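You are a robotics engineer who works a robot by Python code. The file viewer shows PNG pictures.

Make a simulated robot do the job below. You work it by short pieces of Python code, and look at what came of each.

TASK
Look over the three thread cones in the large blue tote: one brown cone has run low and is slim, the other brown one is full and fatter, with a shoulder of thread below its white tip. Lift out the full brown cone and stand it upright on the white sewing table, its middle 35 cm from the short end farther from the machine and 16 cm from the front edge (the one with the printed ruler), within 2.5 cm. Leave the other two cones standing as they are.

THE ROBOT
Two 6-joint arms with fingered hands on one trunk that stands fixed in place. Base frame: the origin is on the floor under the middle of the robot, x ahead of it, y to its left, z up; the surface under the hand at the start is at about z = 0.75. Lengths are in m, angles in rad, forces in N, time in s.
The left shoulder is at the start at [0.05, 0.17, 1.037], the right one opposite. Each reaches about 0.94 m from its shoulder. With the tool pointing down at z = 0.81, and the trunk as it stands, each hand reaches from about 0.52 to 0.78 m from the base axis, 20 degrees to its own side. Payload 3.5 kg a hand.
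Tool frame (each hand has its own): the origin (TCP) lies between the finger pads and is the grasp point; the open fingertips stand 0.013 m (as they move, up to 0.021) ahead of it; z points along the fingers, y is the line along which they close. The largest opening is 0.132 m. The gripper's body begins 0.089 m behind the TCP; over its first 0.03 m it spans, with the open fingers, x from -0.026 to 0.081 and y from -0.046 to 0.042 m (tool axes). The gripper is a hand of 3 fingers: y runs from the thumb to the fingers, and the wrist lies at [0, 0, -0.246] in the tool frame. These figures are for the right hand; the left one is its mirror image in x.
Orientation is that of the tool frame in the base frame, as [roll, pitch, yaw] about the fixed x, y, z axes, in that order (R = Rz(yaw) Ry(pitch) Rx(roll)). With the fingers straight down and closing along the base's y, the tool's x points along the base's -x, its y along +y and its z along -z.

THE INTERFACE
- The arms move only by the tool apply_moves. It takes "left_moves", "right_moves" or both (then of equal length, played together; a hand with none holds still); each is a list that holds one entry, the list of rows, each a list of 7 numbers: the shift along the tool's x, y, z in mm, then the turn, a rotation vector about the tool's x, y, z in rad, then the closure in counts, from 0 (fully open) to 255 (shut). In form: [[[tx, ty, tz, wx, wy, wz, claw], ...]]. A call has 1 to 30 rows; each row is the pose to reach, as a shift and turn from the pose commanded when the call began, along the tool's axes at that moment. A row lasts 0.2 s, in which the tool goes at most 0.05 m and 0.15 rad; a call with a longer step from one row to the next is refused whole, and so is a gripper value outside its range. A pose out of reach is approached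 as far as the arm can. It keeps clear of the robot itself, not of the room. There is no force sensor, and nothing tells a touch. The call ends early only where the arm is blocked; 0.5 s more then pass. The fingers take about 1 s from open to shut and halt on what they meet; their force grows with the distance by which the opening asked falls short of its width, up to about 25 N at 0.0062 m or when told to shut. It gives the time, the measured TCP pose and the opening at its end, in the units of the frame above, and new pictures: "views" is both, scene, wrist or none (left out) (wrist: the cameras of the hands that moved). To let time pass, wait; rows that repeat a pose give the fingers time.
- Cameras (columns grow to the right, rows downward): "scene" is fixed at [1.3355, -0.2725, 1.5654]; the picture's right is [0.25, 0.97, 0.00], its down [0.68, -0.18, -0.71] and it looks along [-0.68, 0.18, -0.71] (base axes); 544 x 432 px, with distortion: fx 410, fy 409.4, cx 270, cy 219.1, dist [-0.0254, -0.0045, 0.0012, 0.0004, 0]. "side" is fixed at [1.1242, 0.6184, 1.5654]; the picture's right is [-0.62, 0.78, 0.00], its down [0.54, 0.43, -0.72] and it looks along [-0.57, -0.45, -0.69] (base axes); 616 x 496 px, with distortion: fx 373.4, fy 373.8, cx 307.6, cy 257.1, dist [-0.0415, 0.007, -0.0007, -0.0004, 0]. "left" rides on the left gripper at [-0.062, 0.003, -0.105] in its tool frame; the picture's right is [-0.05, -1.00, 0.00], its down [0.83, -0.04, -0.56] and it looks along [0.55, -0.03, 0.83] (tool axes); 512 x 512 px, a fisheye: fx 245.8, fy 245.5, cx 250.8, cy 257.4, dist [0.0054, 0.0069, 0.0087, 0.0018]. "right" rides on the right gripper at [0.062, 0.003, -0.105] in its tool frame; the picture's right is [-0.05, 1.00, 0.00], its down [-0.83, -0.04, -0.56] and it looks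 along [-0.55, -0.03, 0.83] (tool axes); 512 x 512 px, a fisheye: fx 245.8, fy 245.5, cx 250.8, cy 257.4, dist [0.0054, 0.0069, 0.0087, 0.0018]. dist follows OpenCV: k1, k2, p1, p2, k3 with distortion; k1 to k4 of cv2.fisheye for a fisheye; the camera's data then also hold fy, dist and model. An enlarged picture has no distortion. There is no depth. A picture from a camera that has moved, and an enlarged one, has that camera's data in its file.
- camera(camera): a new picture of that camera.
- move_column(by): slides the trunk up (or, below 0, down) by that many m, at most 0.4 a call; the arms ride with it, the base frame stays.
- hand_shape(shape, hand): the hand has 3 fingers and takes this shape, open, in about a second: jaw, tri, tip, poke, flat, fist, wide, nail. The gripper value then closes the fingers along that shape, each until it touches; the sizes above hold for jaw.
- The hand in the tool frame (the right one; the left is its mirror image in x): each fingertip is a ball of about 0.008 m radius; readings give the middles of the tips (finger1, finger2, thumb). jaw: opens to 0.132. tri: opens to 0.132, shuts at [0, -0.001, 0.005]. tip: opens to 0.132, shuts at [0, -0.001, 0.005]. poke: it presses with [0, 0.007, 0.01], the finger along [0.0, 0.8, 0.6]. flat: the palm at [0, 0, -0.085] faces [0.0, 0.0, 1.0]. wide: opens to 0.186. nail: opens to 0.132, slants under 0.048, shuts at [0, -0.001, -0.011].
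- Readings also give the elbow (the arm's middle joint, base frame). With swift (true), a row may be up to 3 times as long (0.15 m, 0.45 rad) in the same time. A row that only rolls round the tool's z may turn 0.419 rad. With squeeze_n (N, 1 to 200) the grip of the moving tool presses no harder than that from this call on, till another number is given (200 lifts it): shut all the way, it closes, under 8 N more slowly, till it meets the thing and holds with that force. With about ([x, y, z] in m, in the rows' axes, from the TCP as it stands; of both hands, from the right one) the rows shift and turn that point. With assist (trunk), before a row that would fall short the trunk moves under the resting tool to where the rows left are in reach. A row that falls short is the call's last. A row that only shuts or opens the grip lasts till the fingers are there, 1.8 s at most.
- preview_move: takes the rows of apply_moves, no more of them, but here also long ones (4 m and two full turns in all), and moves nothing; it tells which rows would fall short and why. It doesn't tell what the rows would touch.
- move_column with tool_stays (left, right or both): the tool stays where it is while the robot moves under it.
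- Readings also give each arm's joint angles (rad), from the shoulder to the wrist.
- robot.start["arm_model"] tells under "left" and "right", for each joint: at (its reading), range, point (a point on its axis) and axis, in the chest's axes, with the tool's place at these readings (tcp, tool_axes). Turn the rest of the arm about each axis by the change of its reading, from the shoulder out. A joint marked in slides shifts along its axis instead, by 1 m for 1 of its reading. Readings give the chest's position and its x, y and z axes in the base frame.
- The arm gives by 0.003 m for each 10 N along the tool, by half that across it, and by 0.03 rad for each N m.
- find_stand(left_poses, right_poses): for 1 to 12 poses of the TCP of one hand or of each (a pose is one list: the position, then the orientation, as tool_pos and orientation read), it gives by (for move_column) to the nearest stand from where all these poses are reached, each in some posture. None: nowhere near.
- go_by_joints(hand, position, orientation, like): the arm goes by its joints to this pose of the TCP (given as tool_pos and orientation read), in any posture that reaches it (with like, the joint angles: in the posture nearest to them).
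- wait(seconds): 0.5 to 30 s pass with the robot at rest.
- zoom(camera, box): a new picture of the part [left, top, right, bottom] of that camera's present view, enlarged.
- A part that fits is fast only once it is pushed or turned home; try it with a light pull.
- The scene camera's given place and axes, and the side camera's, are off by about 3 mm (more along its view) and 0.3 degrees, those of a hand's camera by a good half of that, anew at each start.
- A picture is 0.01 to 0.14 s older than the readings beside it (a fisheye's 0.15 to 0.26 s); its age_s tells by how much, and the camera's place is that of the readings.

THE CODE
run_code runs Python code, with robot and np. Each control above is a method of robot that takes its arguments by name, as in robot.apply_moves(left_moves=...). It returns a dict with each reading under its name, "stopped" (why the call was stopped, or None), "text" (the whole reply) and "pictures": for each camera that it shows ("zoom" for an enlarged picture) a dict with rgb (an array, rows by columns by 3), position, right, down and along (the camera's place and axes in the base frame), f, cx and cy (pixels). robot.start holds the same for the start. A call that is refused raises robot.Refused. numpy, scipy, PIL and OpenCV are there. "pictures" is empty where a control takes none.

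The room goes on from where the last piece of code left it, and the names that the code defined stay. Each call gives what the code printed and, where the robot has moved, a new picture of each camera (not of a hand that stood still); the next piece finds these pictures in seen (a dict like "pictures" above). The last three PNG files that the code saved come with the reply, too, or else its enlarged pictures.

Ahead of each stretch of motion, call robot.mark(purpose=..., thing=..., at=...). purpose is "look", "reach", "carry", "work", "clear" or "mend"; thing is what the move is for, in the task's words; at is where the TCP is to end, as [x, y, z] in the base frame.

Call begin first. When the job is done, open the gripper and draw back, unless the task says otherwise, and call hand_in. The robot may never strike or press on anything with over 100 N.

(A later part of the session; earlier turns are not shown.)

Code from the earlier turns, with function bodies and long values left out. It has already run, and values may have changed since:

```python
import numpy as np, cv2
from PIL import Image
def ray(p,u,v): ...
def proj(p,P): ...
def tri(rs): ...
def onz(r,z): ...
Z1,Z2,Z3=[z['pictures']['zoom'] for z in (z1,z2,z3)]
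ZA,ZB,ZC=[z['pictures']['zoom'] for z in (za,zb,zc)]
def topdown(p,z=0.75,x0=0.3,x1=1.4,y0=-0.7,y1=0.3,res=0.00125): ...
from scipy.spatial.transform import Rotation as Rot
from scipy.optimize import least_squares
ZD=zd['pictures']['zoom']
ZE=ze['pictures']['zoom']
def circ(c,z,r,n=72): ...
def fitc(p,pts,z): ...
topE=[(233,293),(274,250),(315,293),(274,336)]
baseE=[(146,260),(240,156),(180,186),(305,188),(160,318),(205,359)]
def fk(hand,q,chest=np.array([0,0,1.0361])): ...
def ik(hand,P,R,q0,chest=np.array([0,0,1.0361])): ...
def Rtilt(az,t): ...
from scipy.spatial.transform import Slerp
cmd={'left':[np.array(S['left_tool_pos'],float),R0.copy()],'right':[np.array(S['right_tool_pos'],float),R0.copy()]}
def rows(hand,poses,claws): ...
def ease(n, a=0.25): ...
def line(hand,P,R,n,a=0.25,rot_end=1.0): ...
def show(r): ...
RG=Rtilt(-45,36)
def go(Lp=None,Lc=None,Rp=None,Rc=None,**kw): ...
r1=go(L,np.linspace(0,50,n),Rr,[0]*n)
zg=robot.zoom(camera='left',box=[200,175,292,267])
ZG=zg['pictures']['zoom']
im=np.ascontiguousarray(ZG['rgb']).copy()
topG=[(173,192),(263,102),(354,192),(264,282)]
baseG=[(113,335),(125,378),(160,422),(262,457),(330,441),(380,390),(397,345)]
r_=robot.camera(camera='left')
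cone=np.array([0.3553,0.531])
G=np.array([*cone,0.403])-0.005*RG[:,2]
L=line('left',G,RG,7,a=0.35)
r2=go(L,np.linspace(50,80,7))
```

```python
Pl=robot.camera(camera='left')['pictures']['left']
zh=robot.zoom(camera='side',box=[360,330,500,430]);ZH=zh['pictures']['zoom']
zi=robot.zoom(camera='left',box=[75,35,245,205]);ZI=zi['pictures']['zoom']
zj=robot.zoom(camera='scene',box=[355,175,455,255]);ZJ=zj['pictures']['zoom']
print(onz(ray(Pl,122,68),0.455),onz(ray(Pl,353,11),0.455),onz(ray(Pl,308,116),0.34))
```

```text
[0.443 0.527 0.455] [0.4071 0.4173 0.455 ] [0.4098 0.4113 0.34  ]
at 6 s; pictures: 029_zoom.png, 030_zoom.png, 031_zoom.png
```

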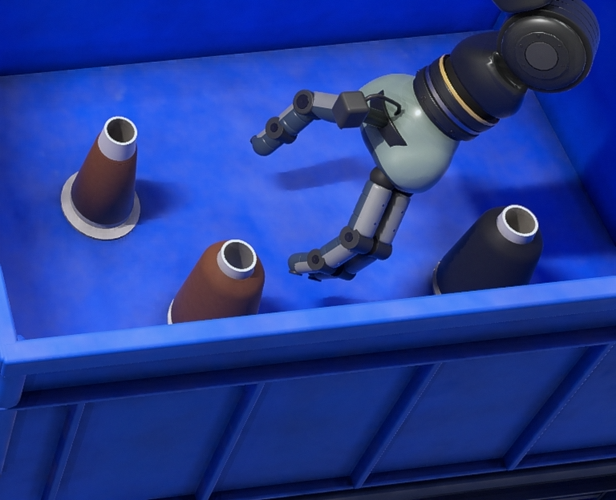

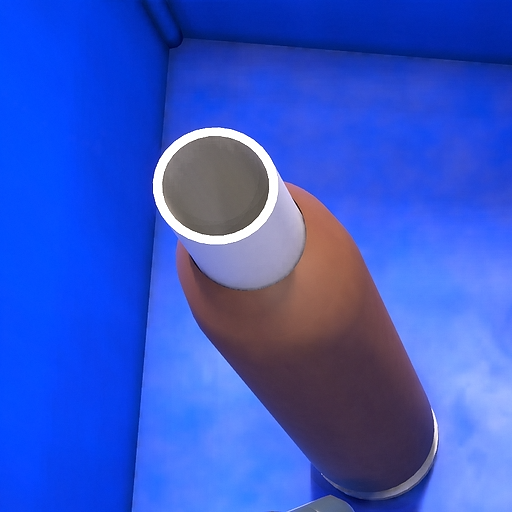

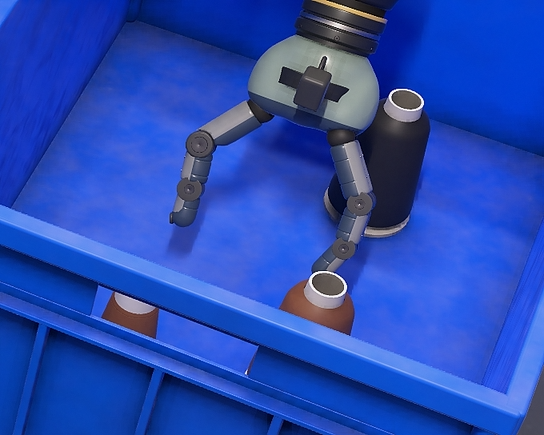

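```python
print({a:b for a,b in ZI.items() if a!='rgb'})
print('tip',tri([ray(ZH,238,256),ray(ZI,215.5,186)]))
print('tip3',tri([ray(ZH,238,256),ray(ZI,215.5,186),ray(ZJ,327,284)]))
topI=[(153,186),(215,127),(278,186),(215,245),(171,144),(259,228)]
baseI=[(432,409),(438,440),(426,474),(400,493),(370,500),(340,491),(322,474)]
for z in (0.447,0.451,0.455,0.46): print(z,fitc(ZI,topI,z),onz(ray(ZH,238,256),z))
for z in (0.335,0.34,0.345): print(z,fitc(ZI,baseI,z))
print('shift by side cam',onz(ray(ZH,238,256),0.453)-onz(ray(Z1,301,169),0.453),'scene',onz(ray(ZJ,327,284),0.453)-onz(ray(Z3,268,190),0.453))
```

```text
{'position': array([0.3491, 0.5442, 0.5253]), 'right': array([-0.6764, -0.7359,  0.0295]), 'down': array([-0.7364,  0.6753, -0.0404]), 'along': array([ 0.0098, -0.049 , -0.9988]), 'f': 373.0, 'cx': 494.2, 'cy': 592.5, 'age_s': 0.243}
tip (array([0.4511, 0.5251, 0.4498]), [0.0009, 0.0009])
tip3 (array([0.4477, 0.5254, 0.4531]), [0.0046, 0.0014, 0.0046])
0.447 (array([0.4548, 0.5253, 0.0132]), np.float64(9.503335655448863e-05)) [0.4493 0.5239 0.447 ]
0.451 (array([0.4494, 0.5262, 0.0125]), np.float64(9.017852361098595e-05)) [0.4517 0.5242 0.451 ]
0.455 (array([0.444 , 0.5272, 0.0119]), np.float64(8.532369065928323e-05)) [0.4541 0.5245 0.455 ]
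0.46 (array([0.4372, 0.5284, 0.011 ]), np.float64(7.92551494680268e-05)) [0.4571 0.525  0.46  ]
0.335 (array([0.4522, 0.526 , 0.0331]), np.float64(0.0004692137581136305))
0.34 (array([0.4495, 0.5265, 0.0322]), np.float64(0.00045688549370186127))
0.345 (array([0.4468, 0.527 , 0.0313]), np.float64(0.00044455722933311667))
shift by side cam [ 0.0966 -0.0051  0.    ] scene [ 0.0966 -0.0055  0.    ]
at 6 s; pictures: none, as the robot has not moved
```

```python
cone=np.array([0.451,0.526]);zb0=0.337
for q in [(170,48),(135,500)]:
    w=onz(ray(ZI,*q),zb0);print('floor edge t',(w[0]+w[1])/2**.5)
RG2=Rtilt(-27,36)
G=np.array([*cone,0.401])-0.005*RG2[:,2]
cmd['left'][0]=np.array(r2['left_tool_pos'],float)
p0=cmd['left'][0];hd=np.array([np.cos(np.radians(-27)),np.sin(np.radians(-27)),0])
C=G-0.085*hd;C[2]=p0[2]
sl=Slerp([0,1],Rot.from_matrix([RG,RG2]))
def pth(s): return (1-s)**2*p0+2*s*(1-s)*C+s*s*G, sl(min(1,s/0.6)).as_matrix()
def fingers(yt):
    out=[]
    for x,sg in ((-.012,1),(.012,1),(0,-1)):
        ch=np.array([[x,sg*yt,0.005],[x,sg*(yt+.012),-0.025],[x,sg*(yt+.014),-0.05],[x,sg*.035,-0.1]])
        for a,b in zip(ch[:-1],ch[1:]): out+= [a+(b-a)*u for u in np.linspace(0,1,6)]
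    return np.array(out)
def dcone(Q,c):
    h=Q[:,2]-zb0;rr=np.interp(h,[0,0.09,0.1,0.115],[0.033,0.024,0.018,0.013])
    dr=np.maximum(np.linalg.norm(Q[:,:2]-c,axis=1)-rr,0);return (np.hypot(dr,np.maximum(h-0.115,0))-0.009).min()
q=r2['left_joint angles']
for s in np.linspace(0,1,11):
    p,R=pth(s);Q=fingers(0.055)@R.T+p;q,e,m=ik('left',p,R,q)
    print(round(s,1),p,'full %.3f slim %.3f black %.3f tmax %.3f slide %.3f'%(dcone(Q,cone),dcone(Q,np.array([.413,.403])),dcone(Q,np.array([.293,.677])),((Q[:,0]+Q[:,1])/2**.5).max()+.01,q[3]))
L=[pth(s) for s in ease(8,0.3)]
print(robot.preview_move(left_moves=rows('left',L,[70]*8))['text'])
```

```text
floor edge t 0.8078424913471913
floor edge t 0.8065384489918266
0.0 [0.3557 0.5319 0.4051] full 0.025 slim 0.093 black 0.065 tmax 0.707 slide 0.247
0.1 [0.3597 0.538  0.4051] full 0.028 slim 0.092 black 0.061 tmax 0.713 slide 0.247
0.2 [0.3648 0.5426 0.4051] full 0.031 slim 0.089 black 0.059 tmax 0.718 slide 0.246
0.3 [0.3712 0.5458 0.4051] full 0.033 slim 0.085 black 0.060 tmax 0.724 slide 0.244
0.4 [0.3787 0.5475 0.4051] full 0.034 slim 0.079 black 0.062 tmax 0.729 slide 0.242
0.5 [0.3873 0.5478 0.4051] full 0.033 slim 0.073 black 0.066 tmax 0.735 slide 0.240
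0.6 [0.3972 0.5466 0.4051] full 0.031 slim 0.065 black 0.073 tmax 0.740 slide 0.236
0.7 [0.4082 0.544  0.4051] full 0.027 slim 0.059 black 0.082 tmax 0.745 slide 0.238
0.8 [0.4204 0.5399 0.4051] full 0.023 slim 0.052 black 0.093 tmax 0.751 slide 0.240
0.9 [0.4338 0.5343 0.4051] full 0.020 slim 0.045 black 0.106 tmax 0.757 slide 0.241
1.0 [0.4484 0.5273 0.405 ] full 0.019 slim 0.038 black 0.121 tmax 0.762 slide 0.243
every row is in reach
left fingertips at the last pose, as now bent (base frame): [[0.483, 0.569, 0.408], [0.466, 0.578, 0.394], [0.426, 0.479, 0.402]]
at 6 s; pictures: scene, side
```

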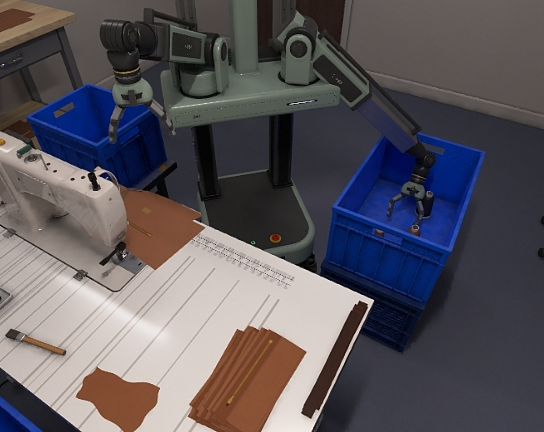

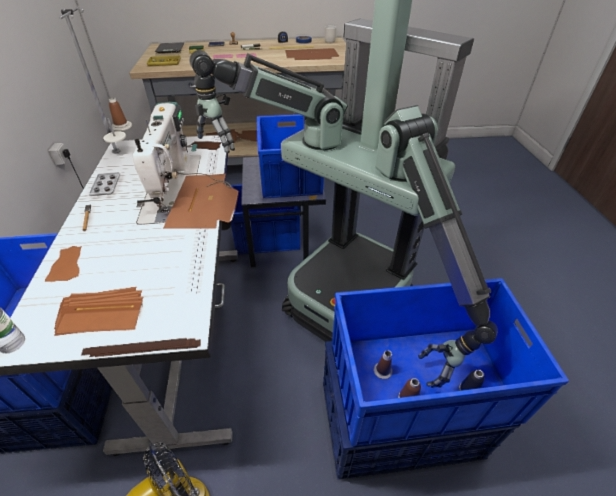

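```python
robot.mark(purpose='reach',thing='the full brown cone',at=[float(x) for x in G])
r3=go(L,[80]*8)
show(r3);print(G)
```

```text
stopped None
time_s 8.5
left_tool_pos [0.4485, 0.5269, 0.4056]
left_orientation [-3.141, 0.628, 2.671]
left_finger_gap 0.0898
left_fingertips [[-0.0119, 0.0526, 0.005], [0.0127, 0.0533, 0.005], [0.0003, -0.054, 0.004]]
left_joint angles [1.004, 0.862, 0.0, 0.241, 0.789, -0.965, -0.405]
right_tool_pos [0.4001, -0.3616, 0.9809]
chest position [-0.0007, 0.0005, 1.0361]
[0.4484 0.5273 0.405 ]
at 9 s; pictures: scene, left, side
```

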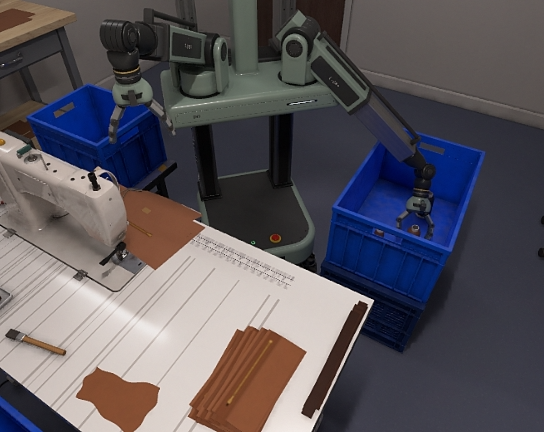

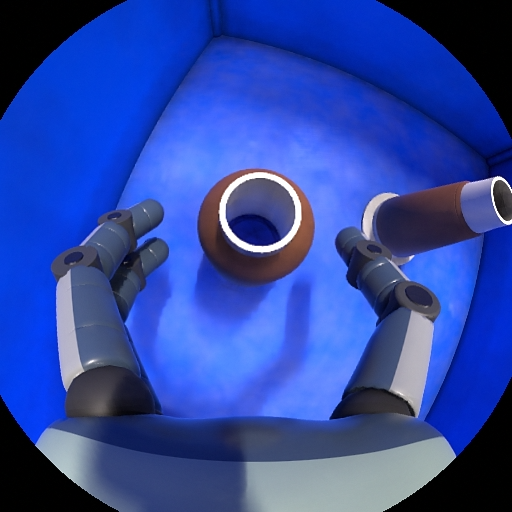

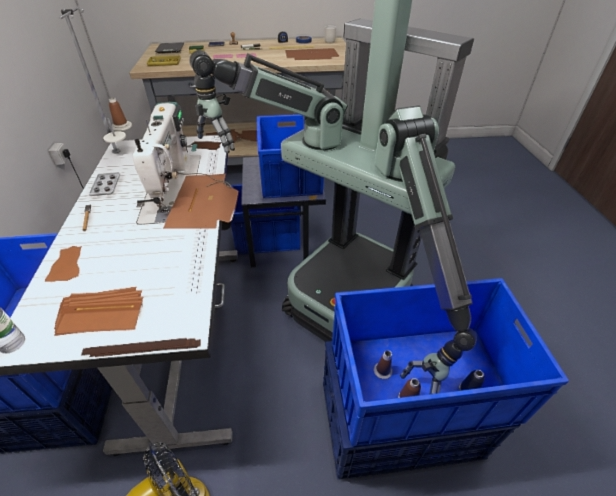

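```python
def pose(r,h='left'): return np.array(r[h+'_tool_pos'],float),Rot.from_euler('xyz',r[h+'_orientation']).as_matrix()
def ringfit(p,thr=215):
    # outer edge of the white tip ring -> centre (3D) and normal, radius 0.0125
    g=p['rgb'].min(2);m=(g>thr).astype(np.uint8)
    cs,_=cv2.findContours(m,cv2.RETR_EXTERNAL,cv2.CHAIN_APPROX_NONE);c=max(cs,key=cv2.contourArea)[:,0].astype(float)
    return c,cv2.fitEllipse(c.astype(np.float32))
zk=robot.zoom(camera='left',box=[186,152,326,292]);ZK=zk['pictures']['zoom']
c,el=ringfit(ZK);print(el)
for z in (0.448,0.45,0.452): 
    x,e=fitc(ZK,c[::10],z);p,R=pose(r3);print(z,x,e,R.T@(np.array([x[0],x[1],0.401])-p))
```

```text
((268.946533203125, 233.8173828125), (276.6293029785156, 279.53302001953125), 117.73677062988281)
0.448 [0.4531 0.5236 0.0134] 7.94489415290086e-05 [-0.0018 -0.0008  0.007 ]
0.45 [0.4528 0.5239 0.013 ] 7.740128839751025e-05 [-0.0015 -0.0007  0.0067]
0.452 [0.4524 0.5243 0.0127] 7.535363526573781e-05 [-0.0011 -0.0006  0.0065]
at 9 s; pictures: 036_zoom.png
```

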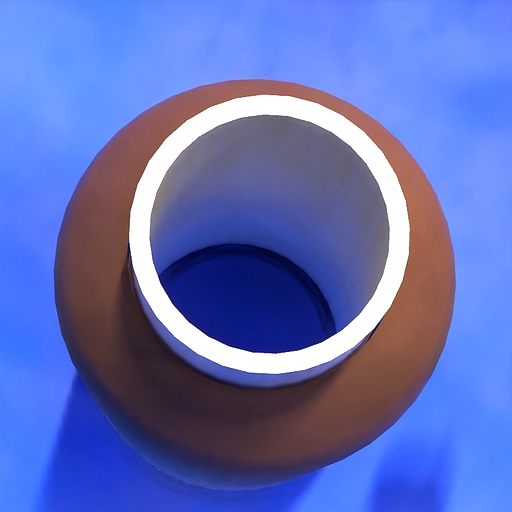

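```python
r4=go([tuple(cmd['left'])],[255],squeeze_n=15)
show(r4)
zl=robot.zoom(camera='left',box=[186,152,326,292]);ZL=zl['pictures']['zoom']
print(ringfit(ZL)[1])
```

```text
stopped None
time_s 11.6
left_tool_pos [0.4488, 0.5273, 0.4058]
left_orientation [3.14, 0.629, 2.668]
left_finger_gap 0.0453
left_fingertips [[-0.012, 0.0215, 0.005], [0.0121, 0.0228, 0.0055], [-0.0006, -0.0395, 0.0039]]
left_joint angles [1.004, 0.862, 0.0, 0.243, 0.791, -0.965, -0.405]
right_tool_pos [0.4001, -0.3616, 0.9809]
chest position [-0.0006, 0.0005, 1.0361]
((381.8216247558594, 266.39007568359375), (269.86920166015625, 282.0169677734375), 165.03924560546875)
at 12 s; pictures: scene, left, side, 038_zoom.png
```

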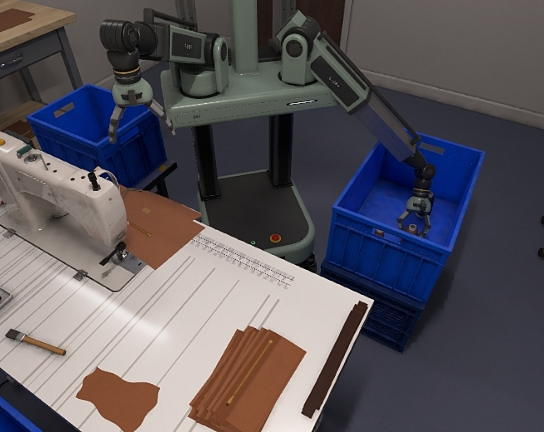

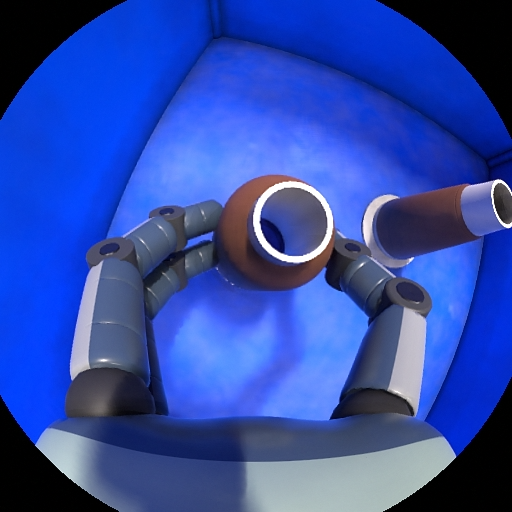

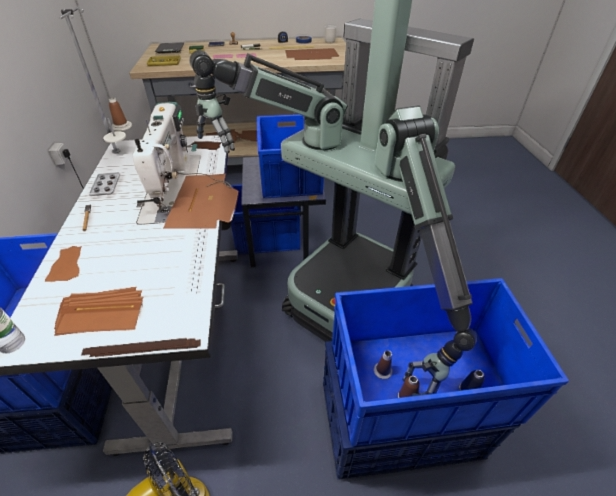

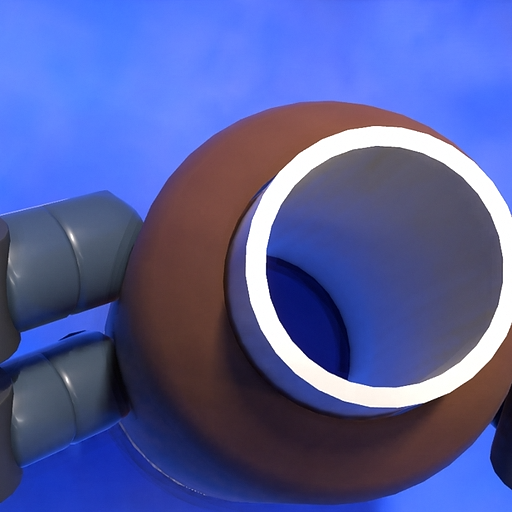

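```python
zm=robot.zoom(camera='left',box=[180,140,370,330]);ZM=zm['pictures']['zoom']
zn=robot.zoom(camera='side',box=[380,335,470,410]);ZN=zn['pictures']['zoom']
def fitring(p,c,X0,r=0.0127):
    D=np.array([ray(p,*q)[1] for q in c]);o=np.array(p['position'])
    def f(x):
        n=np.array([x[3],x[4],1.]);n/=np.linalg.norm(n)
        t=((x[:3]-o)@n)/(D@n);return np.linalg.norm(o+D*t[:,None]-x[:3],axis=1)-r
    out=[]
    for a in [(0,0),(.2,.2),(-.2,-.2),(.2,-.2),(-.2,.2)]:
        s=least_squares(f,[*X0,*a]);out.append((round(float(np.sqrt(np.mean(s.fun**2))*1e3),3),s.x.round(4)))
    return out
c,el=ringfit(ZM);print(el)
for o in fitring(ZM,c[::4],[0.448,0.516,0.452]): print(o)
c,el=ringfit(ZK)
for o in fitring(ZK,c[::4],[0.452,0.524,0.452]): print('before',o)
```

```text
((286.738525390625, 236.8658905029297), (190.48753356933594, 196.06069946289062), 152.81207275390625)
(0.037, array([ 0.4455,  0.5163,  0.4526, -0.0318, -0.0602]))
(0.037, array([ 0.4455,  0.5163,  0.4526, -0.0318, -0.0602]))
(0.037, array([ 0.4455,  0.5163,  0.4526, -0.0318, -0.0602]))
(0.037, array([ 0.4455,  0.5163,  0.4526, -0.0318, -0.0602]))
(0.037, array([ 0.4455,  0.5163,  0.4526, -0.0318, -0.0602]))
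before (0.032, array([ 0.4524,  0.5242,  0.4518, -0.0002,  0.0002]))
before (0.032, array([ 0.4524,  0.5242,  0.4518, -0.0002,  0.0002]))
before (0.032, array([ 0.4524,  0.5242,  0.4518, -0.0002,  0.0002]))
before (0.032, array([ 0.4524,  0.5242,  0.4518, -0.0002,  0.0002]))
before (0.032, array([ 0.4518,  0.5248,  0.4516, -0.3692,  0.3344]))
at 12 s; pictures: 040_zoom.png, 041_zoom.png
```

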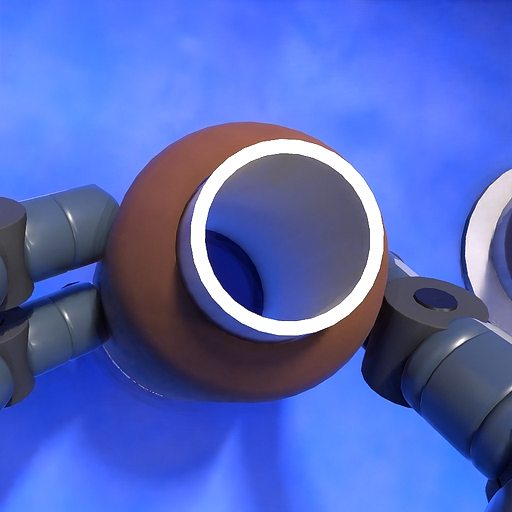

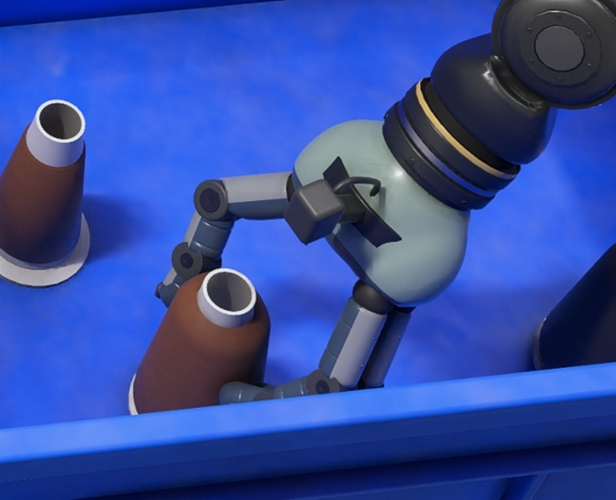

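```python
UP=cmd['left'][0]+np.array([0,0,0.375])
L=line('left',UP,RG2,13,a=0.3)
robot.mark(purpose='carry',thing='the full brown cone',at=[float(x) for x in UP])
r5=go(L,[255]*13)
show(r5)
def cone_in_hand():
    z=robot.zoom(camera='left',box=[180,140,370,330]);Z=z['pictures']['zoom']
    return Z
ZO=cone_in_hand()
```

```text
stopped None
time_s 14.6
left_tool_pos [0.4498, 0.528, 0.7788]
left_orientation [-3.141, 0.626, 2.671]
left_finger_gap 0.0448
left_fingertips [[-0.0116, 0.0208, 0.0055], [0.012, 0.022, 0.0054], [-0.0006, -0.0395, 0.0039]]
left_joint angles [1.004, 1.457, 0.0, 0.086, 0.63, -1.422, 0.01]
right_tool_pos [0.4001, -0.3615, 0.9809]
chest position [-0.0006, 0.0005, 1.0361]
at 15 s; pictures: scene, left, side, 043_zoom.png
```

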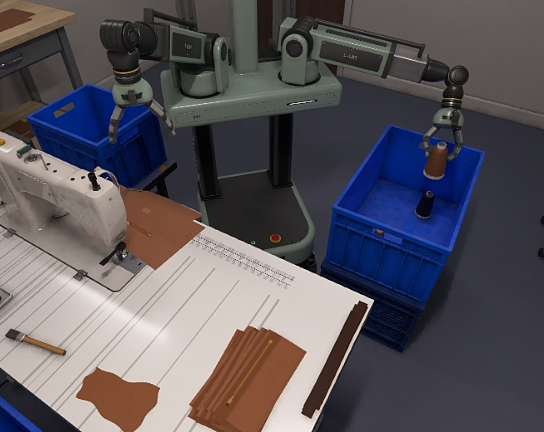

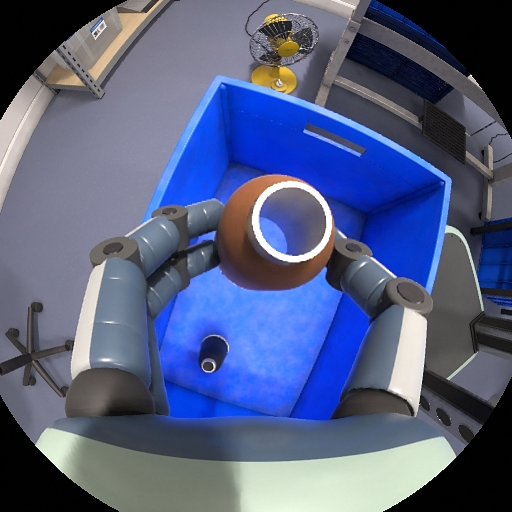

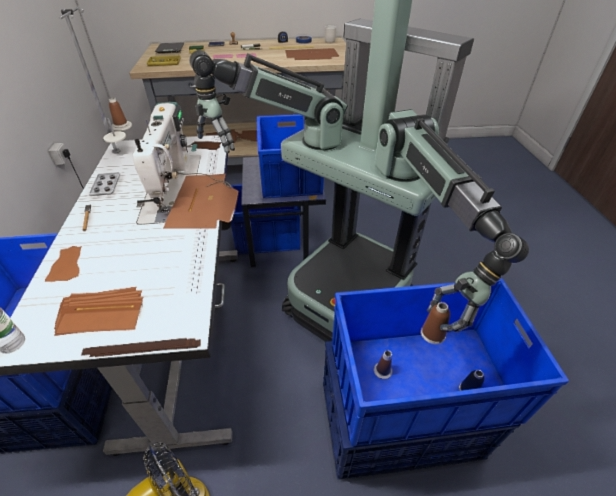

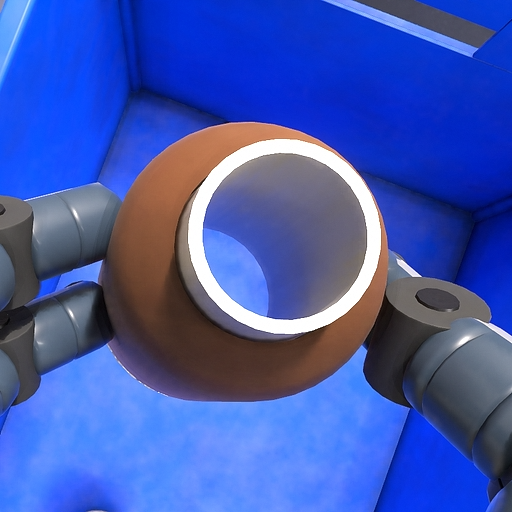

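```python
def inhand(Z,r):
    p,R=pose(r);c,el=ringfit(Z,235)
    o=fitring(Z,c[::4],p+R@np.array([-0.025,-0.01,-0.037]))
    o=sorted(o,key=lambda a:np.hypot(*a[1][3:]))[0];x=o[1];n=np.array([x[3],x[4],1]);n/=np.linalg.norm(n)
    return o[0],x[:3],n,R.T@(x[:3]-p),R.T@n
print(inhand(ZM,r4))
e,tipw,nw,tip_t,n_t=inhand(ZO,r5);print(e,tipw,nw,tip_t,n_t)
Hc=0.115
base_t=tip_t-Hc*n_t
ax=np.cross(RG2@n_t,[0,0,1]);RPl=Rot.from_rotvec(ax/np.linalg.norm(ax)*np.arcsin(np.linalg.norm(ax))).as_matrix()@RG2
print('upright check',RPl@n_t,'base rel TCP',RPl@base_t)
TG=np.array([0.741,-0.262,0.752])
PL=TG-RPl@base_t;HOV=PL+[0,0,0.035];print(PL)
p0=cmd['left'][0]
ctrl=np.array([p0,p0+[0.10,-0.08,0.17],[0.72,0.05,0.97],HOV+[0,0.03,0.09],HOV])
from math import comb
u=np.linspace(0,1,400);B=sum(comb(4,i)*(u**i*(1-u)**(4-i))[:,None]*ctrl[i] for i in range(5))
sL=np.r_[0,np.cumsum(np.linalg.norm(np.diff(B,axis=0),axis=1))];print('len',sL[-1])
sl=Slerp([0,1],Rot.from_matrix([RG2,RPl]));n=27
L=[(np.array([np.interp(s*sL[-1],sL,B[:,k]) for k in range(3)]),sl(min(s,1)).as_matrix()) for s in ease(n,0.25)]
q=r5['left_joint angles']
for p,R in L[::2]:
    q,e,m=ik('left',p,R,q);print(p,q,m.min().round(3))
print(robot.preview_move(left_moves=rows('left',L+[(PL-[0,0,0.005],RPl)],[255]*(n+1)))['text'])
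```

```text
(0.044, array([0.4455, 0.5163, 0.4525]), array([-0.0346, -0.0562,  0.9978]), array([-0.0292, -0.0112, -0.0366]), array([-0.5829, -0.0645, -0.81  ]))
0.041 [0.4464 0.5175 0.8259] [-0.024  -0.0412  0.9989] [-0.029  -0.0109 -0.0371] [-0.583 -0.048 -0.811]
upright check [-0. -0.  1.] base rel TCP [-0.0023 -0.0086 -0.0674]
[ 0.7433 -0.2534  0.8194]
len 0.90977311387272
[0.4499 0.5261 0.7827] [ 1.0004  1.4614  0.      0.0847  0.6329 -1.4246  0.0161] 0.085
[0.4628 0.514  0.8026] [ 0.9657  1.5004  0.      0.0803  0.6287 -1.4369  0.0683] 0.08
[0.4889 0.4821 0.8361] [ 0.8848  1.5675  0.      0.0699  0.6181 -1.4465  0.1756] 0.07
[0.5268 0.4227 0.8733] [ 0.7432  1.646   0.      0.0549  0.5922 -1.4338  0.3404] 0.055
[0.5663 0.3475 0.902 ] [ 0.5642  1.71    0.      0.0445  0.5451 -1.3954  0.5297] 0.045
[0.6024 0.2675 0.9212] [ 0.3739  1.7521  0.      0.0445  0.4787 -1.3432  0.7202] 0.044
[0.6351 0.1848 0.9333] [ 0.1832  1.7736  0.      0.0561  0.3978 -1.2859  0.9069] 0.056
[0.6647 0.1002 0.9392] [ 0.0024  1.7766  0.      0.0791  0.31   -1.2297  1.0843] 0.079
[0.6909 0.0143 0.9394] [-0.1614  1.7641  0.      0.112   0.2225 -1.1774  1.2483] 0.112
[ 0.7134 -0.0723  0.9328] [-0.3055  1.7388  0.      0.1525  0.1405 -1.1282  1.397 ] 0.127
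[ 0.7311 -0.1571  0.9169] [-0.4278  1.7006  0.      0.1968  0.0677 -1.0785  1.5282] 0.082
[ 0.7404 -0.2182  0.8926] [-0.5066  1.6565  0.      0.2299  0.0192 -1.0315  1.6165] 0.049
[ 0.7431 -0.2476  0.8664] [-0.5428  1.615   0.      0.2453 -0.0036 -0.9898  1.6589] 0.034
[ 0.7433 -0.2534  0.8544] [-0.5499  1.597   0.      0.2481 -0.008  -0.9718  1.6676] 0.031
every row is in reach
left fingertips at the last pose, as now bent (base frame): [[0.763, -0.241, 0.816], [0.747, -0.231, 0.802], [0.727, -0.29, 0.813]]
at 15 s; pictures: scene, side
```

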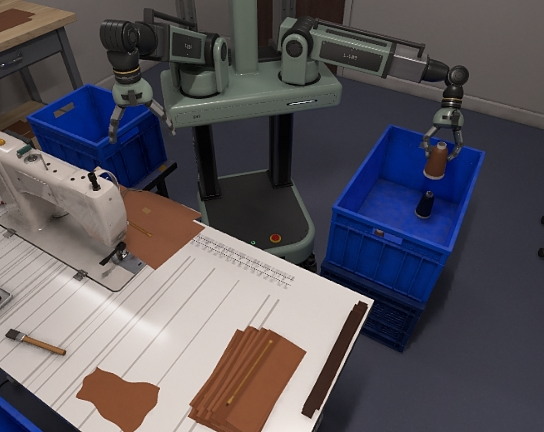

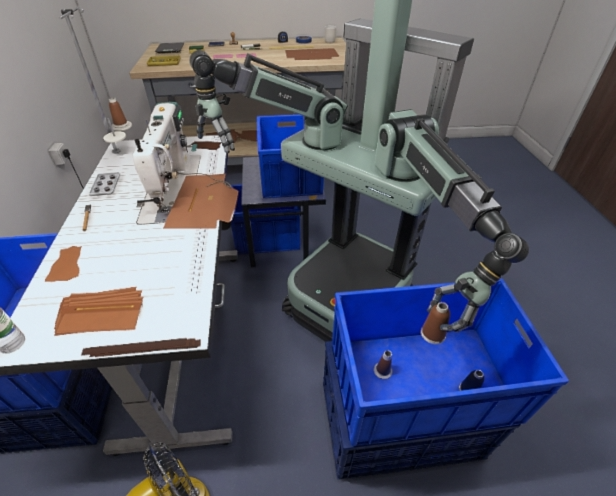

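```python
robot.mark(purpose='carry',thing='the full brown cone',at=[float(x) for x in PL])
r6=go(L,[255]*n)
show(r6);print(HOV)
ZP=cone_in_hand();print(inhand(ZP,r6))
```

```text
stopped None
time_s 20.9
left_tool_pos [0.7442, -0.2535, 0.8535]
left_orientation [-3.083, 0.625, 2.707]
left_finger_gap 0.045
left_fingertips [[-0.0114, 0.0195, 0.0046], [0.0124, 0.0209, 0.0053], [0.001, -0.0411, 0.0031]]
left_joint angles [-0.552, 1.597, 0.0, 0.248, -0.012, -0.97, 1.672]
right_tool_pos [0.4005, -0.3624, 0.9791]
chest position [-0.0002, -0.0003, 1.036]
[ 0.7433 -0.2534  0.8544]
(0.0, array([ 0.7265, -0.2399,  0.967 ]), array([-0.4664,  0.4477,  0.7629]), array([-0.0487, -0.0013, -0.1049]), array([ 0.0495,  0.1522, -0.9871]))
at 21 s; pictures: scene, left, side, 048_zoom.png
```

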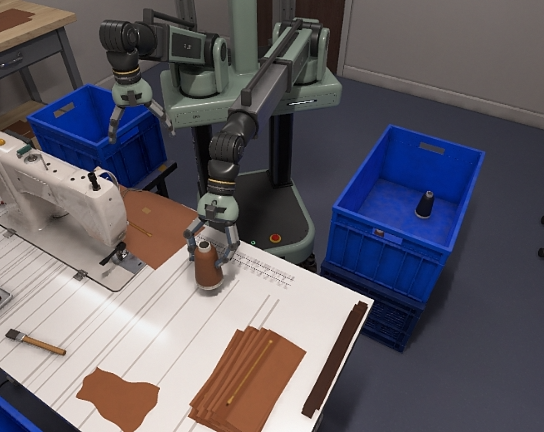

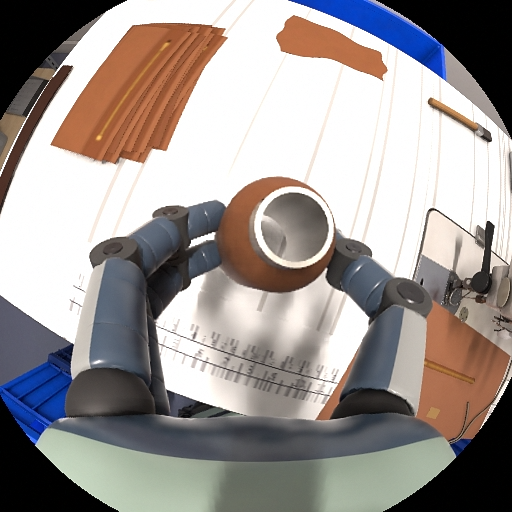

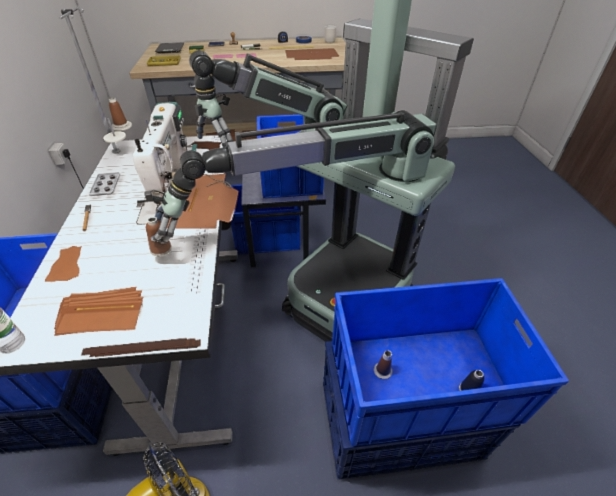

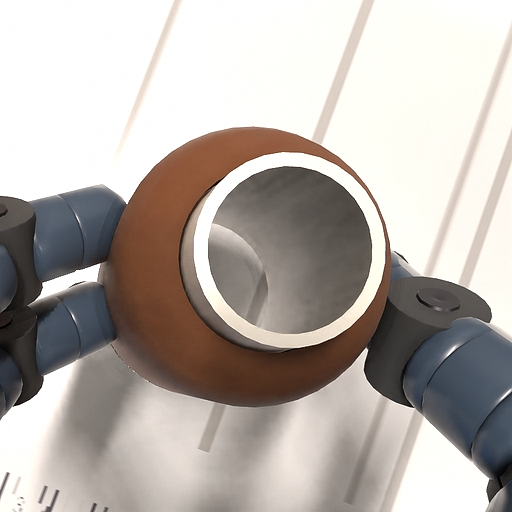

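```python
def ringfit(p,thr=None,c0=(290,250),r0=97):
    g=p['rgb'][...,2].astype(np.float32);pts=[]
    for a in np.linspace(0,2*np.pi,120,endpoint=False):
        rr=np.arange(r0-20,r0+10,0.25,dtype=np.float32)
        v=cv2.remap(g,(c0[0]+rr*np.cos(a))[None].astype(np.float32),(c0[1]+rr*np.sin(a))[None].astype(np.float32),cv2.INTER_LINEAR)[0]
        d=v[6:]-v[:-6];i=np.argmin(d)
        if d[i]<-35 and v[i]>185: pts.append((c0[0]+rr[i+3]*np.cos(a),c0[1]+rr[i+3]*np.sin(a)))
    c=np.array(pts,np.float32)
    for _ in range(4):
        el=cv2.fitEllipse(c);t=np.radians(el[2]);d=c-el[0]
        uu=d@[np.cos(t),np.sin(t)];vv=d@[-np.sin(t),np.cos(t)];e=np.abs(np.hypot(uu/el[1][0]*2,vv/el[1][1]*2)-1)*r0
        c=c[e<max(0.7,np.percentile(e,85))]
    return np.repeat(c.astype(float),4,0),el
c,el=ringfit(ZP);print(len(c)//4,el)
e,tipw,nw,tip_t,n_t=inhand(ZP,r6);print(e,tipw,nw,tip_t,n_t,'base',tipw-Hc*nw)
zq=robot.zoom(camera='scene',box=[160,225,270,313]);ZQ=zq['pictures']['zoom']
zr=robot.zoom(camera='side',box=[120,200,220,280]);ZR=zr['pictures']['zoom']
zs=robot.zoom(camera='right',box=[235,270,355,390]);ZS=zs['pictures']['zoom']
```

```text
113 ((289.09625244140625, 249.6344757080078), (191.59658813476562, 195.90542602539062), 165.57623291015625)
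0.028 [ 0.7401 -0.2628  0.9012] [-0.0327  0.0077  0.9994] [-0.0281 -0.0124 -0.0379] [-0.5581 -0.0554 -0.8279] base [ 0.7439 -0.2637  0.7863]
at 21 s; pictures: 050_zoom.png, 051_zoom.png, 052_zoom.png
```

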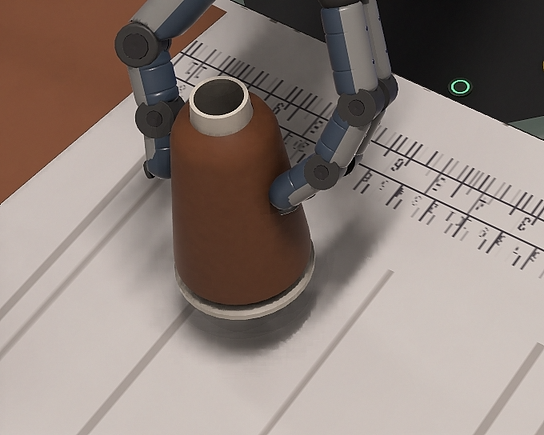

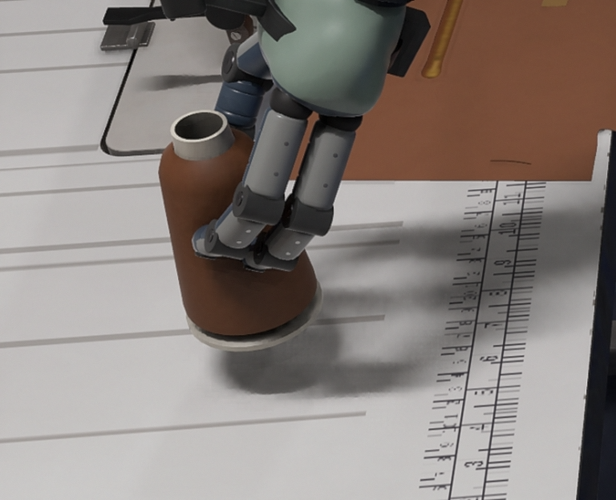

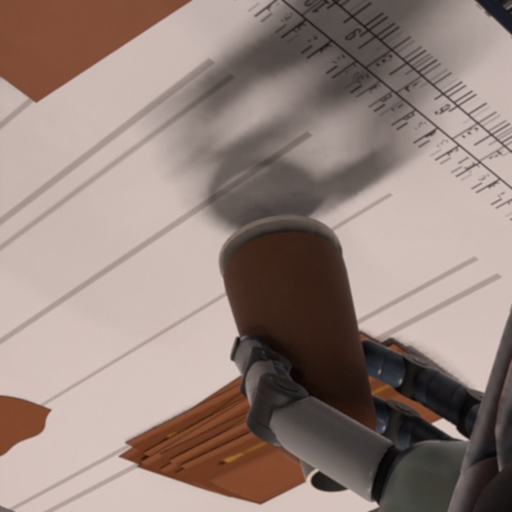

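```python
print('line c',tri([ray(ZQ,391,271),ray(ZR,366,413.5),ray(ZS,390,194)]),tri([ray(ZQ,391,271),ray(ZR,366,413.5)]),tri([ray(ZQ,391,271),ray(ZS,390,194)]))
print('line d',tri([ray(ZR,384,317),ray(ZS,309,134),ray(ZP,204,451)]))
print('tip',tri([ray(ZQ,219,95),ray(ZR,199,126)]))
bQ=[(177,284),(190,304),(215,317),(243,320),(275,313),(300,296),(313,272)]
bR=[(191,334),(210,346),(240,352),(275,345),(303,327),(319,305)]
bS=[(220,258),(228,239),(250,222),(282,215),(312,219),(333,232),(341,247)]
for z in (0.78,0.785,0.79):
    print(z,fitc(ZQ,bQ,z)[0],fitc(ZR,bR,z)[0],fitc(ZS,bS,z)[0])
Pl=robot.camera(camera='left')['pictures']['left']
for z in (0.75,0.753):
  print('front edge x-y',[(lambda w:round(w[0]-w[1],4))(onz(ray(Pl,*q),z)) for q in [(20,312),(68,343),(170,390),(230,408)]], [(lambda w:round(w[0]-w[1],4))(onz(ray(ZQ,*q),z)) for q in [(395,76),(543,140)]],[(lambda w:round(w[0]-w[1],4))(onz(ray(ZR,*q),z)) for q in [(596,200),(578,495)]])
```

```text
line c (array([ 0.7377, -0.1958,  0.753 ]), [0.0029, 0.0014, 0.0026]) (array([ 0.7385, -0.1936,  0.7551]), [0.0015, 0.0015]) (array([ 0.7367, -0.1962,  0.7539]), [0.0026, 0.0026])
line d (array([ 0.688 , -0.2472,  0.7518]), [0.0006, 0.0017, 0.0017])
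tip (array([ 0.7392, -0.2615,  0.9061]), [0.0015, 0.0015])
0.78 [ 0.7325 -0.2628  0.0337] [ 0.7397 -0.2751  0.0326] [ 0.7517 -0.265   0.0329]
0.785 [ 0.7363 -0.2628  0.0334] [ 0.7422 -0.2694  0.0324] [ 0.7449 -0.2666  0.0324]
0.79 [ 0.7401 -0.2629  0.0332] [ 0.7446 -0.2637  0.0322] [ 0.7381 -0.2682  0.0318]
front edge x-y [np.float64(0.7732), np.float64(0.7739), np.float64(0.7788), np.float64(0.7825)] [np.float64(0.7709), np.float64(0.7688)] [np.float64(0.7859), np.float64(0.7782)]
front edge x-y [np.float64(0.7759), np.float64(0.7766), np.float64(0.7814), np.float64(0.7851)] [np.float64(0.774), np.float64(0.7719)] [np.float64(0.7849), np.float64(0.7772)]
at 21 s; pictures: none, as the robot has not moved
```

```python
pm,Rm=pose(r6)
ax=np.cross(nw,[0,0,1]);dR=Rot.from_rotvec(ax).as_matrix()
base_w=tipw-Hc*nw
TG=np.array([0.7405,-0.2625,base_w[2]-0.0365])
PLm=TG-dR@(base_w-pm)
PL=cmd['left'][0]+(PLm-pm);RP2=dR@cmd['left'][1]
p0,r0_=cmd['left'];sl=Slerp([0,1],Rot.from_matrix([r0_,RP2]))
fz=[0.15,0.42,0.67,0.84,0.94,1.0];fr=[0.25,0.65,0.9,1,1,1]
L=[(np.r_[p0[:2]+(PL-p0)[:2]*b,p0[2]+(PL-p0)[2]*a],sl(b).as_matrix()) for a,b in zip(fz,fr)]
robot.mark(purpose='carry',thing='the full brown cone',at=[float(x) for x in PL])
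r7=go(L,[255]*6)
show(r7);print(PLm)
ZT=cone_in_hand();print(inhand(ZT,r7))
zq=robot.zoom(camera='scene',box=[160,225,270,313]);ZQ2=zq['pictures']['zoom']
zr=robot.zoom(camera='side',box=[120,200,220,280]);ZR2=zr['pictures']['zoom']
```

```text
stopped None
time_s 22.4
left_tool_pos [0.7416, -0.2522, 0.8201]
left_orientation [-3.071, 0.589, 2.714]
left_finger_gap 0.045
left_fingertips [[-0.0114, 0.0195, 0.0046], [0.0124, 0.0209, 0.0053], [0.001, -0.0411, 0.0031]]
left_joint angles [-0.546, 1.553, 0.0, 0.251, 0.007, -0.958, 1.667]
right_tool_pos [0.4005, -0.3624, 0.9791]
chest position [-0.0002, -0.0003, 1.036]
[ 0.743  -0.2528  0.817 ]
(0.028, array([ 0.7391, -0.2626,  0.8664]), array([0.0012, 0.0044, 1.    ]), array([-0.0274, -0.0131, -0.0365]), array([-0.5549, -0.0542, -0.8301]))
at 22 s; pictures: scene, left, side, 055_zoom.png, 056_zoom.png, 057_zoom.png
```

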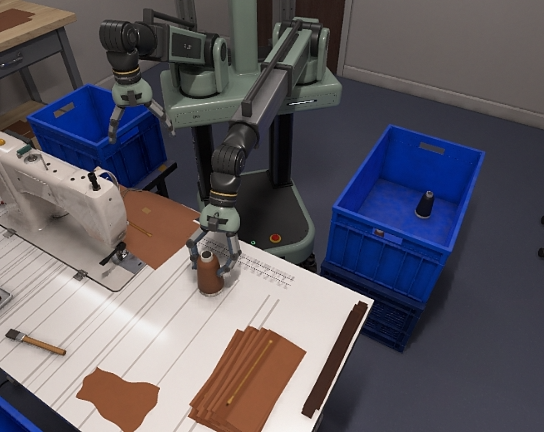

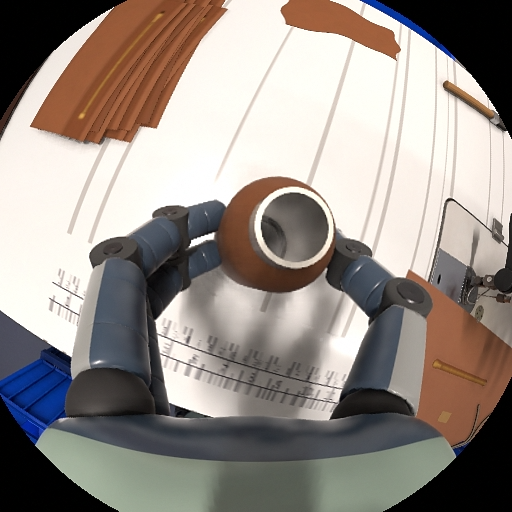

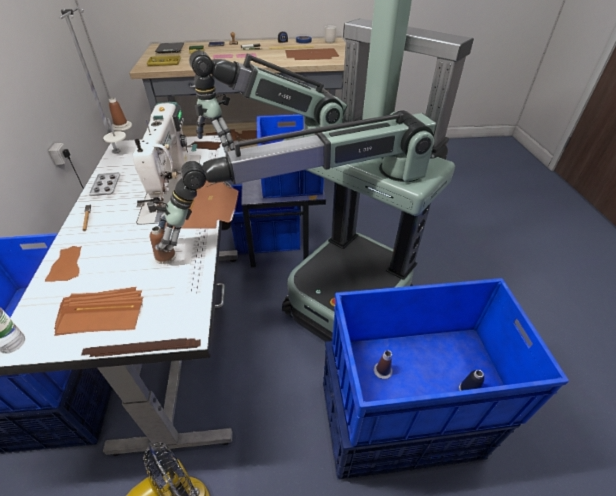

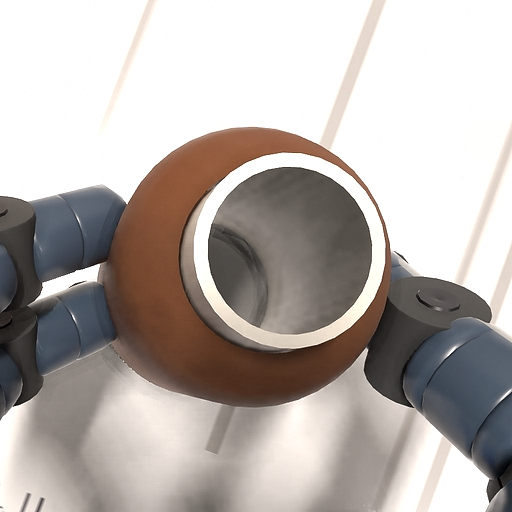

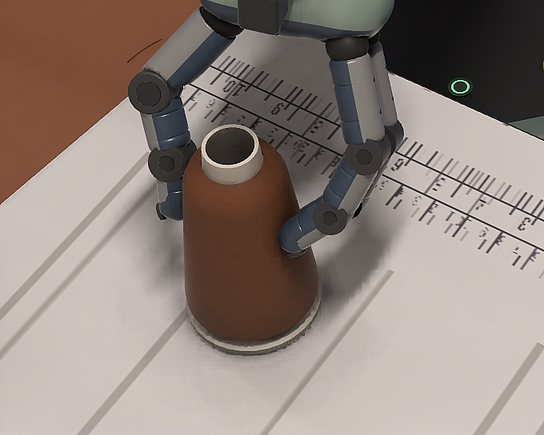

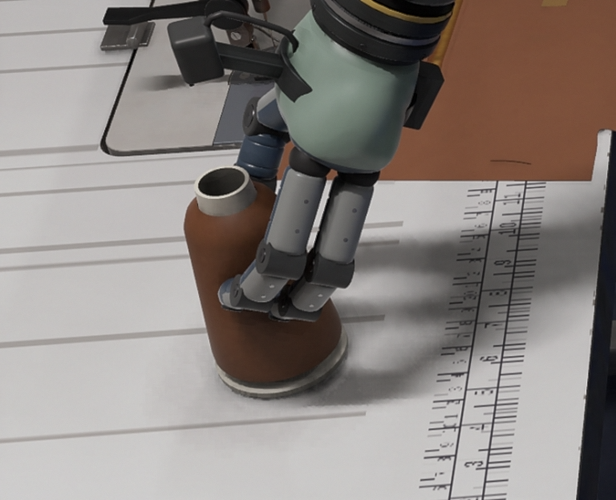

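```python
za_=robot.zoom(camera='scene',box=[190,270,234,305])['pictures']['zoom']
zb_=robot.zoom(camera='side',box=[146,240,186,272])['pictures']['zoom']
zc_=robot.zoom(camera='right',box=[268,298,328,358])['pictures']['zoom']
print(za_['rgb'].shape)
```

```text
(435, 544, 3)
at 22 s; pictures: 059_zoom.png, 060_zoom.png, 061_zoom.png
```

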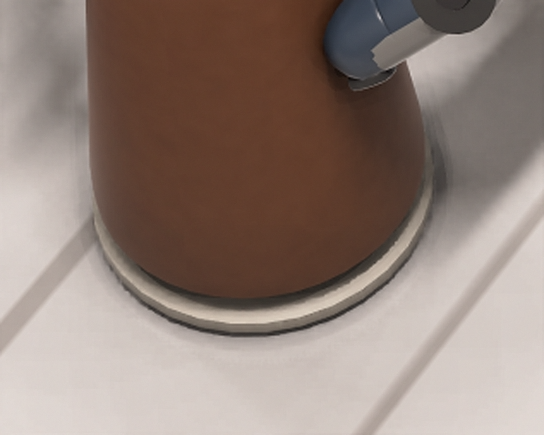

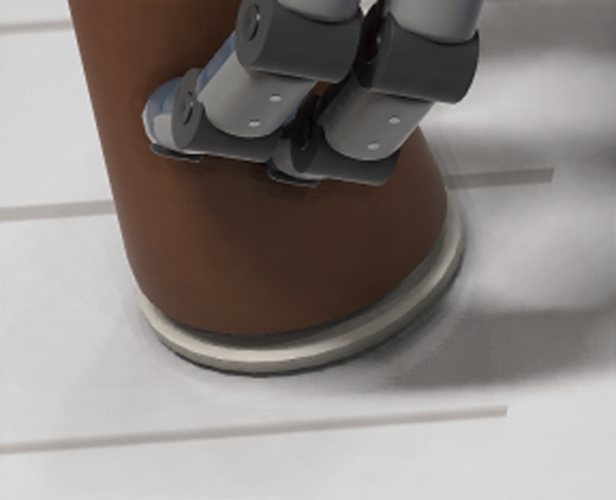

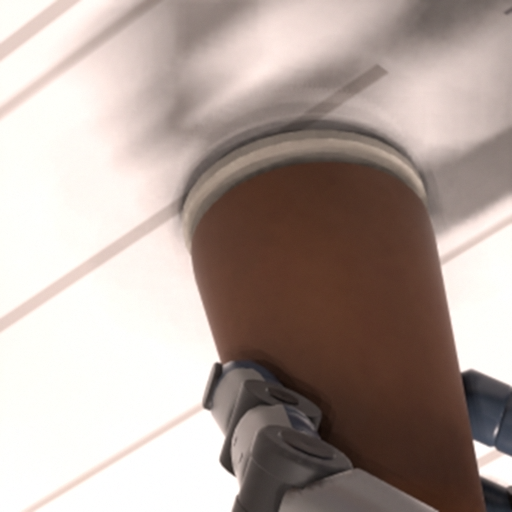

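```python
p0,R_=cmd['left'];D=p0-[0,0,0.0022]
robot.mark(purpose='carry',thing='the full brown cone',at=[float(x) for x in D])
r8=go([(D,R_)],[255]);print(r8['left_tool_pos'],r8['stopped'])
END=D-0.12*R_[:,2]+np.array([0,0,0.06])
robot.mark(purpose='clear',thing='the full brown cone',at=[float(x) for x in END])
L=[(D,R_)]+line('left',END,R_,7,a=0.4)
r9=go(L,[50,40,25,10,0,0,0,0])
show(r9)
```

```text
[0.7419, -0.252, 0.8186] None
stopped None
time_s 25.9
left_tool_pos [0.6839, -0.2145, 0.9749]
left_orientation [-3.071, 0.591, 2.716]
left_finger_gap 0.1316
left_fingertips [[-0.0117, 0.0737, 0.0067], [0.0121, 0.0747, 0.0049], [0.0009, -0.0745, 0.0038]]
left_joint angles [-0.543, 1.805, 0.0, 0.201, 0.007, -1.21, 1.665]
right_tool_pos [0.4003, -0.3623, 0.9792]
chest position [-0.0004, -0.0002, 1.036]
at 26 s; pictures: scene, left, side
```

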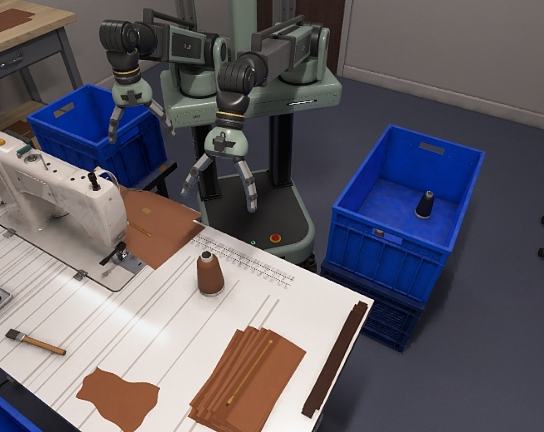

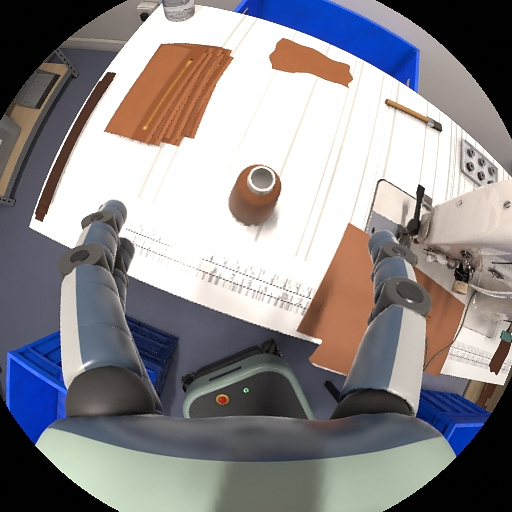

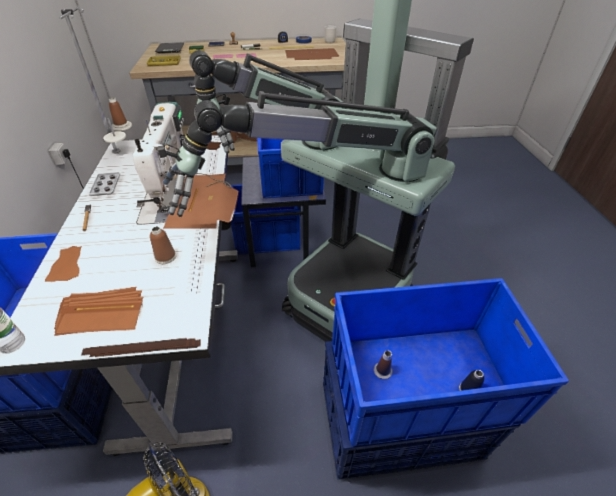

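```python
Pl=robot.camera(camera='left')['pictures']['left']
ZA2=robot.zoom(camera='scene',box=[170,190,400,432])['pictures']['zoom']
ZB2=robot.zoom(camera='side',box=[0,200,250,400])['pictures']['zoom']
Z12=robot.zoom(camera='side',box=[360,330,500,430])['pictures']['zoom']
def dl(P,a,b):
    d=(b-a)[:2];d/=np.linalg.norm(d);w=(P-a)[:2];return abs(d[0]*w[1]-d[1]*w[0])
tp=onz(ray(Pl,261.5,179),0.865);W=lambda q:onz(ray(Pl,*q),0.75)
print('hand cam tip',tp,'corner',W((29,227)),'short',dl(tp,W((29,227)),W((160,5))),'front',dl(tp,W((29,227)),W((290,335))))
t2,e=tri([ray(seen['scene'],206.5,254.5),ray(seen['side'],156,230)]);print('fixed cams tip',t2,e)
for p,fr_,sh in [(ZA,[(431,196.5),(110,55)],[(431,196.5),(319,434)]),(ZB,[(514,362),(538,82)],[(514,362),(0,410)])]:
    print('short',dl(t2,*[onz(ray(p,*q),0.755) for q in sh]),'front',dl(t2,*[onz(ray(p,*q),0.755) for q in fr_]))
```

```text
hand cam tip [ 0.7399 -0.262   0.865 ] corner [0.8788 0.1036 0.75  ] short 0.35626835961529313 front 0.16005177712350926
fixed cams tip [ 0.7383 -0.26    0.8689] [0.0028, 0.0028]
short 0.35055011857276186 front 0.15628531459345918
short 0.3514224158042779 front 0.153785507150774
at 26 s; pictures: 066_zoom.png, 067_zoom.png, 068_zoom.png
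```

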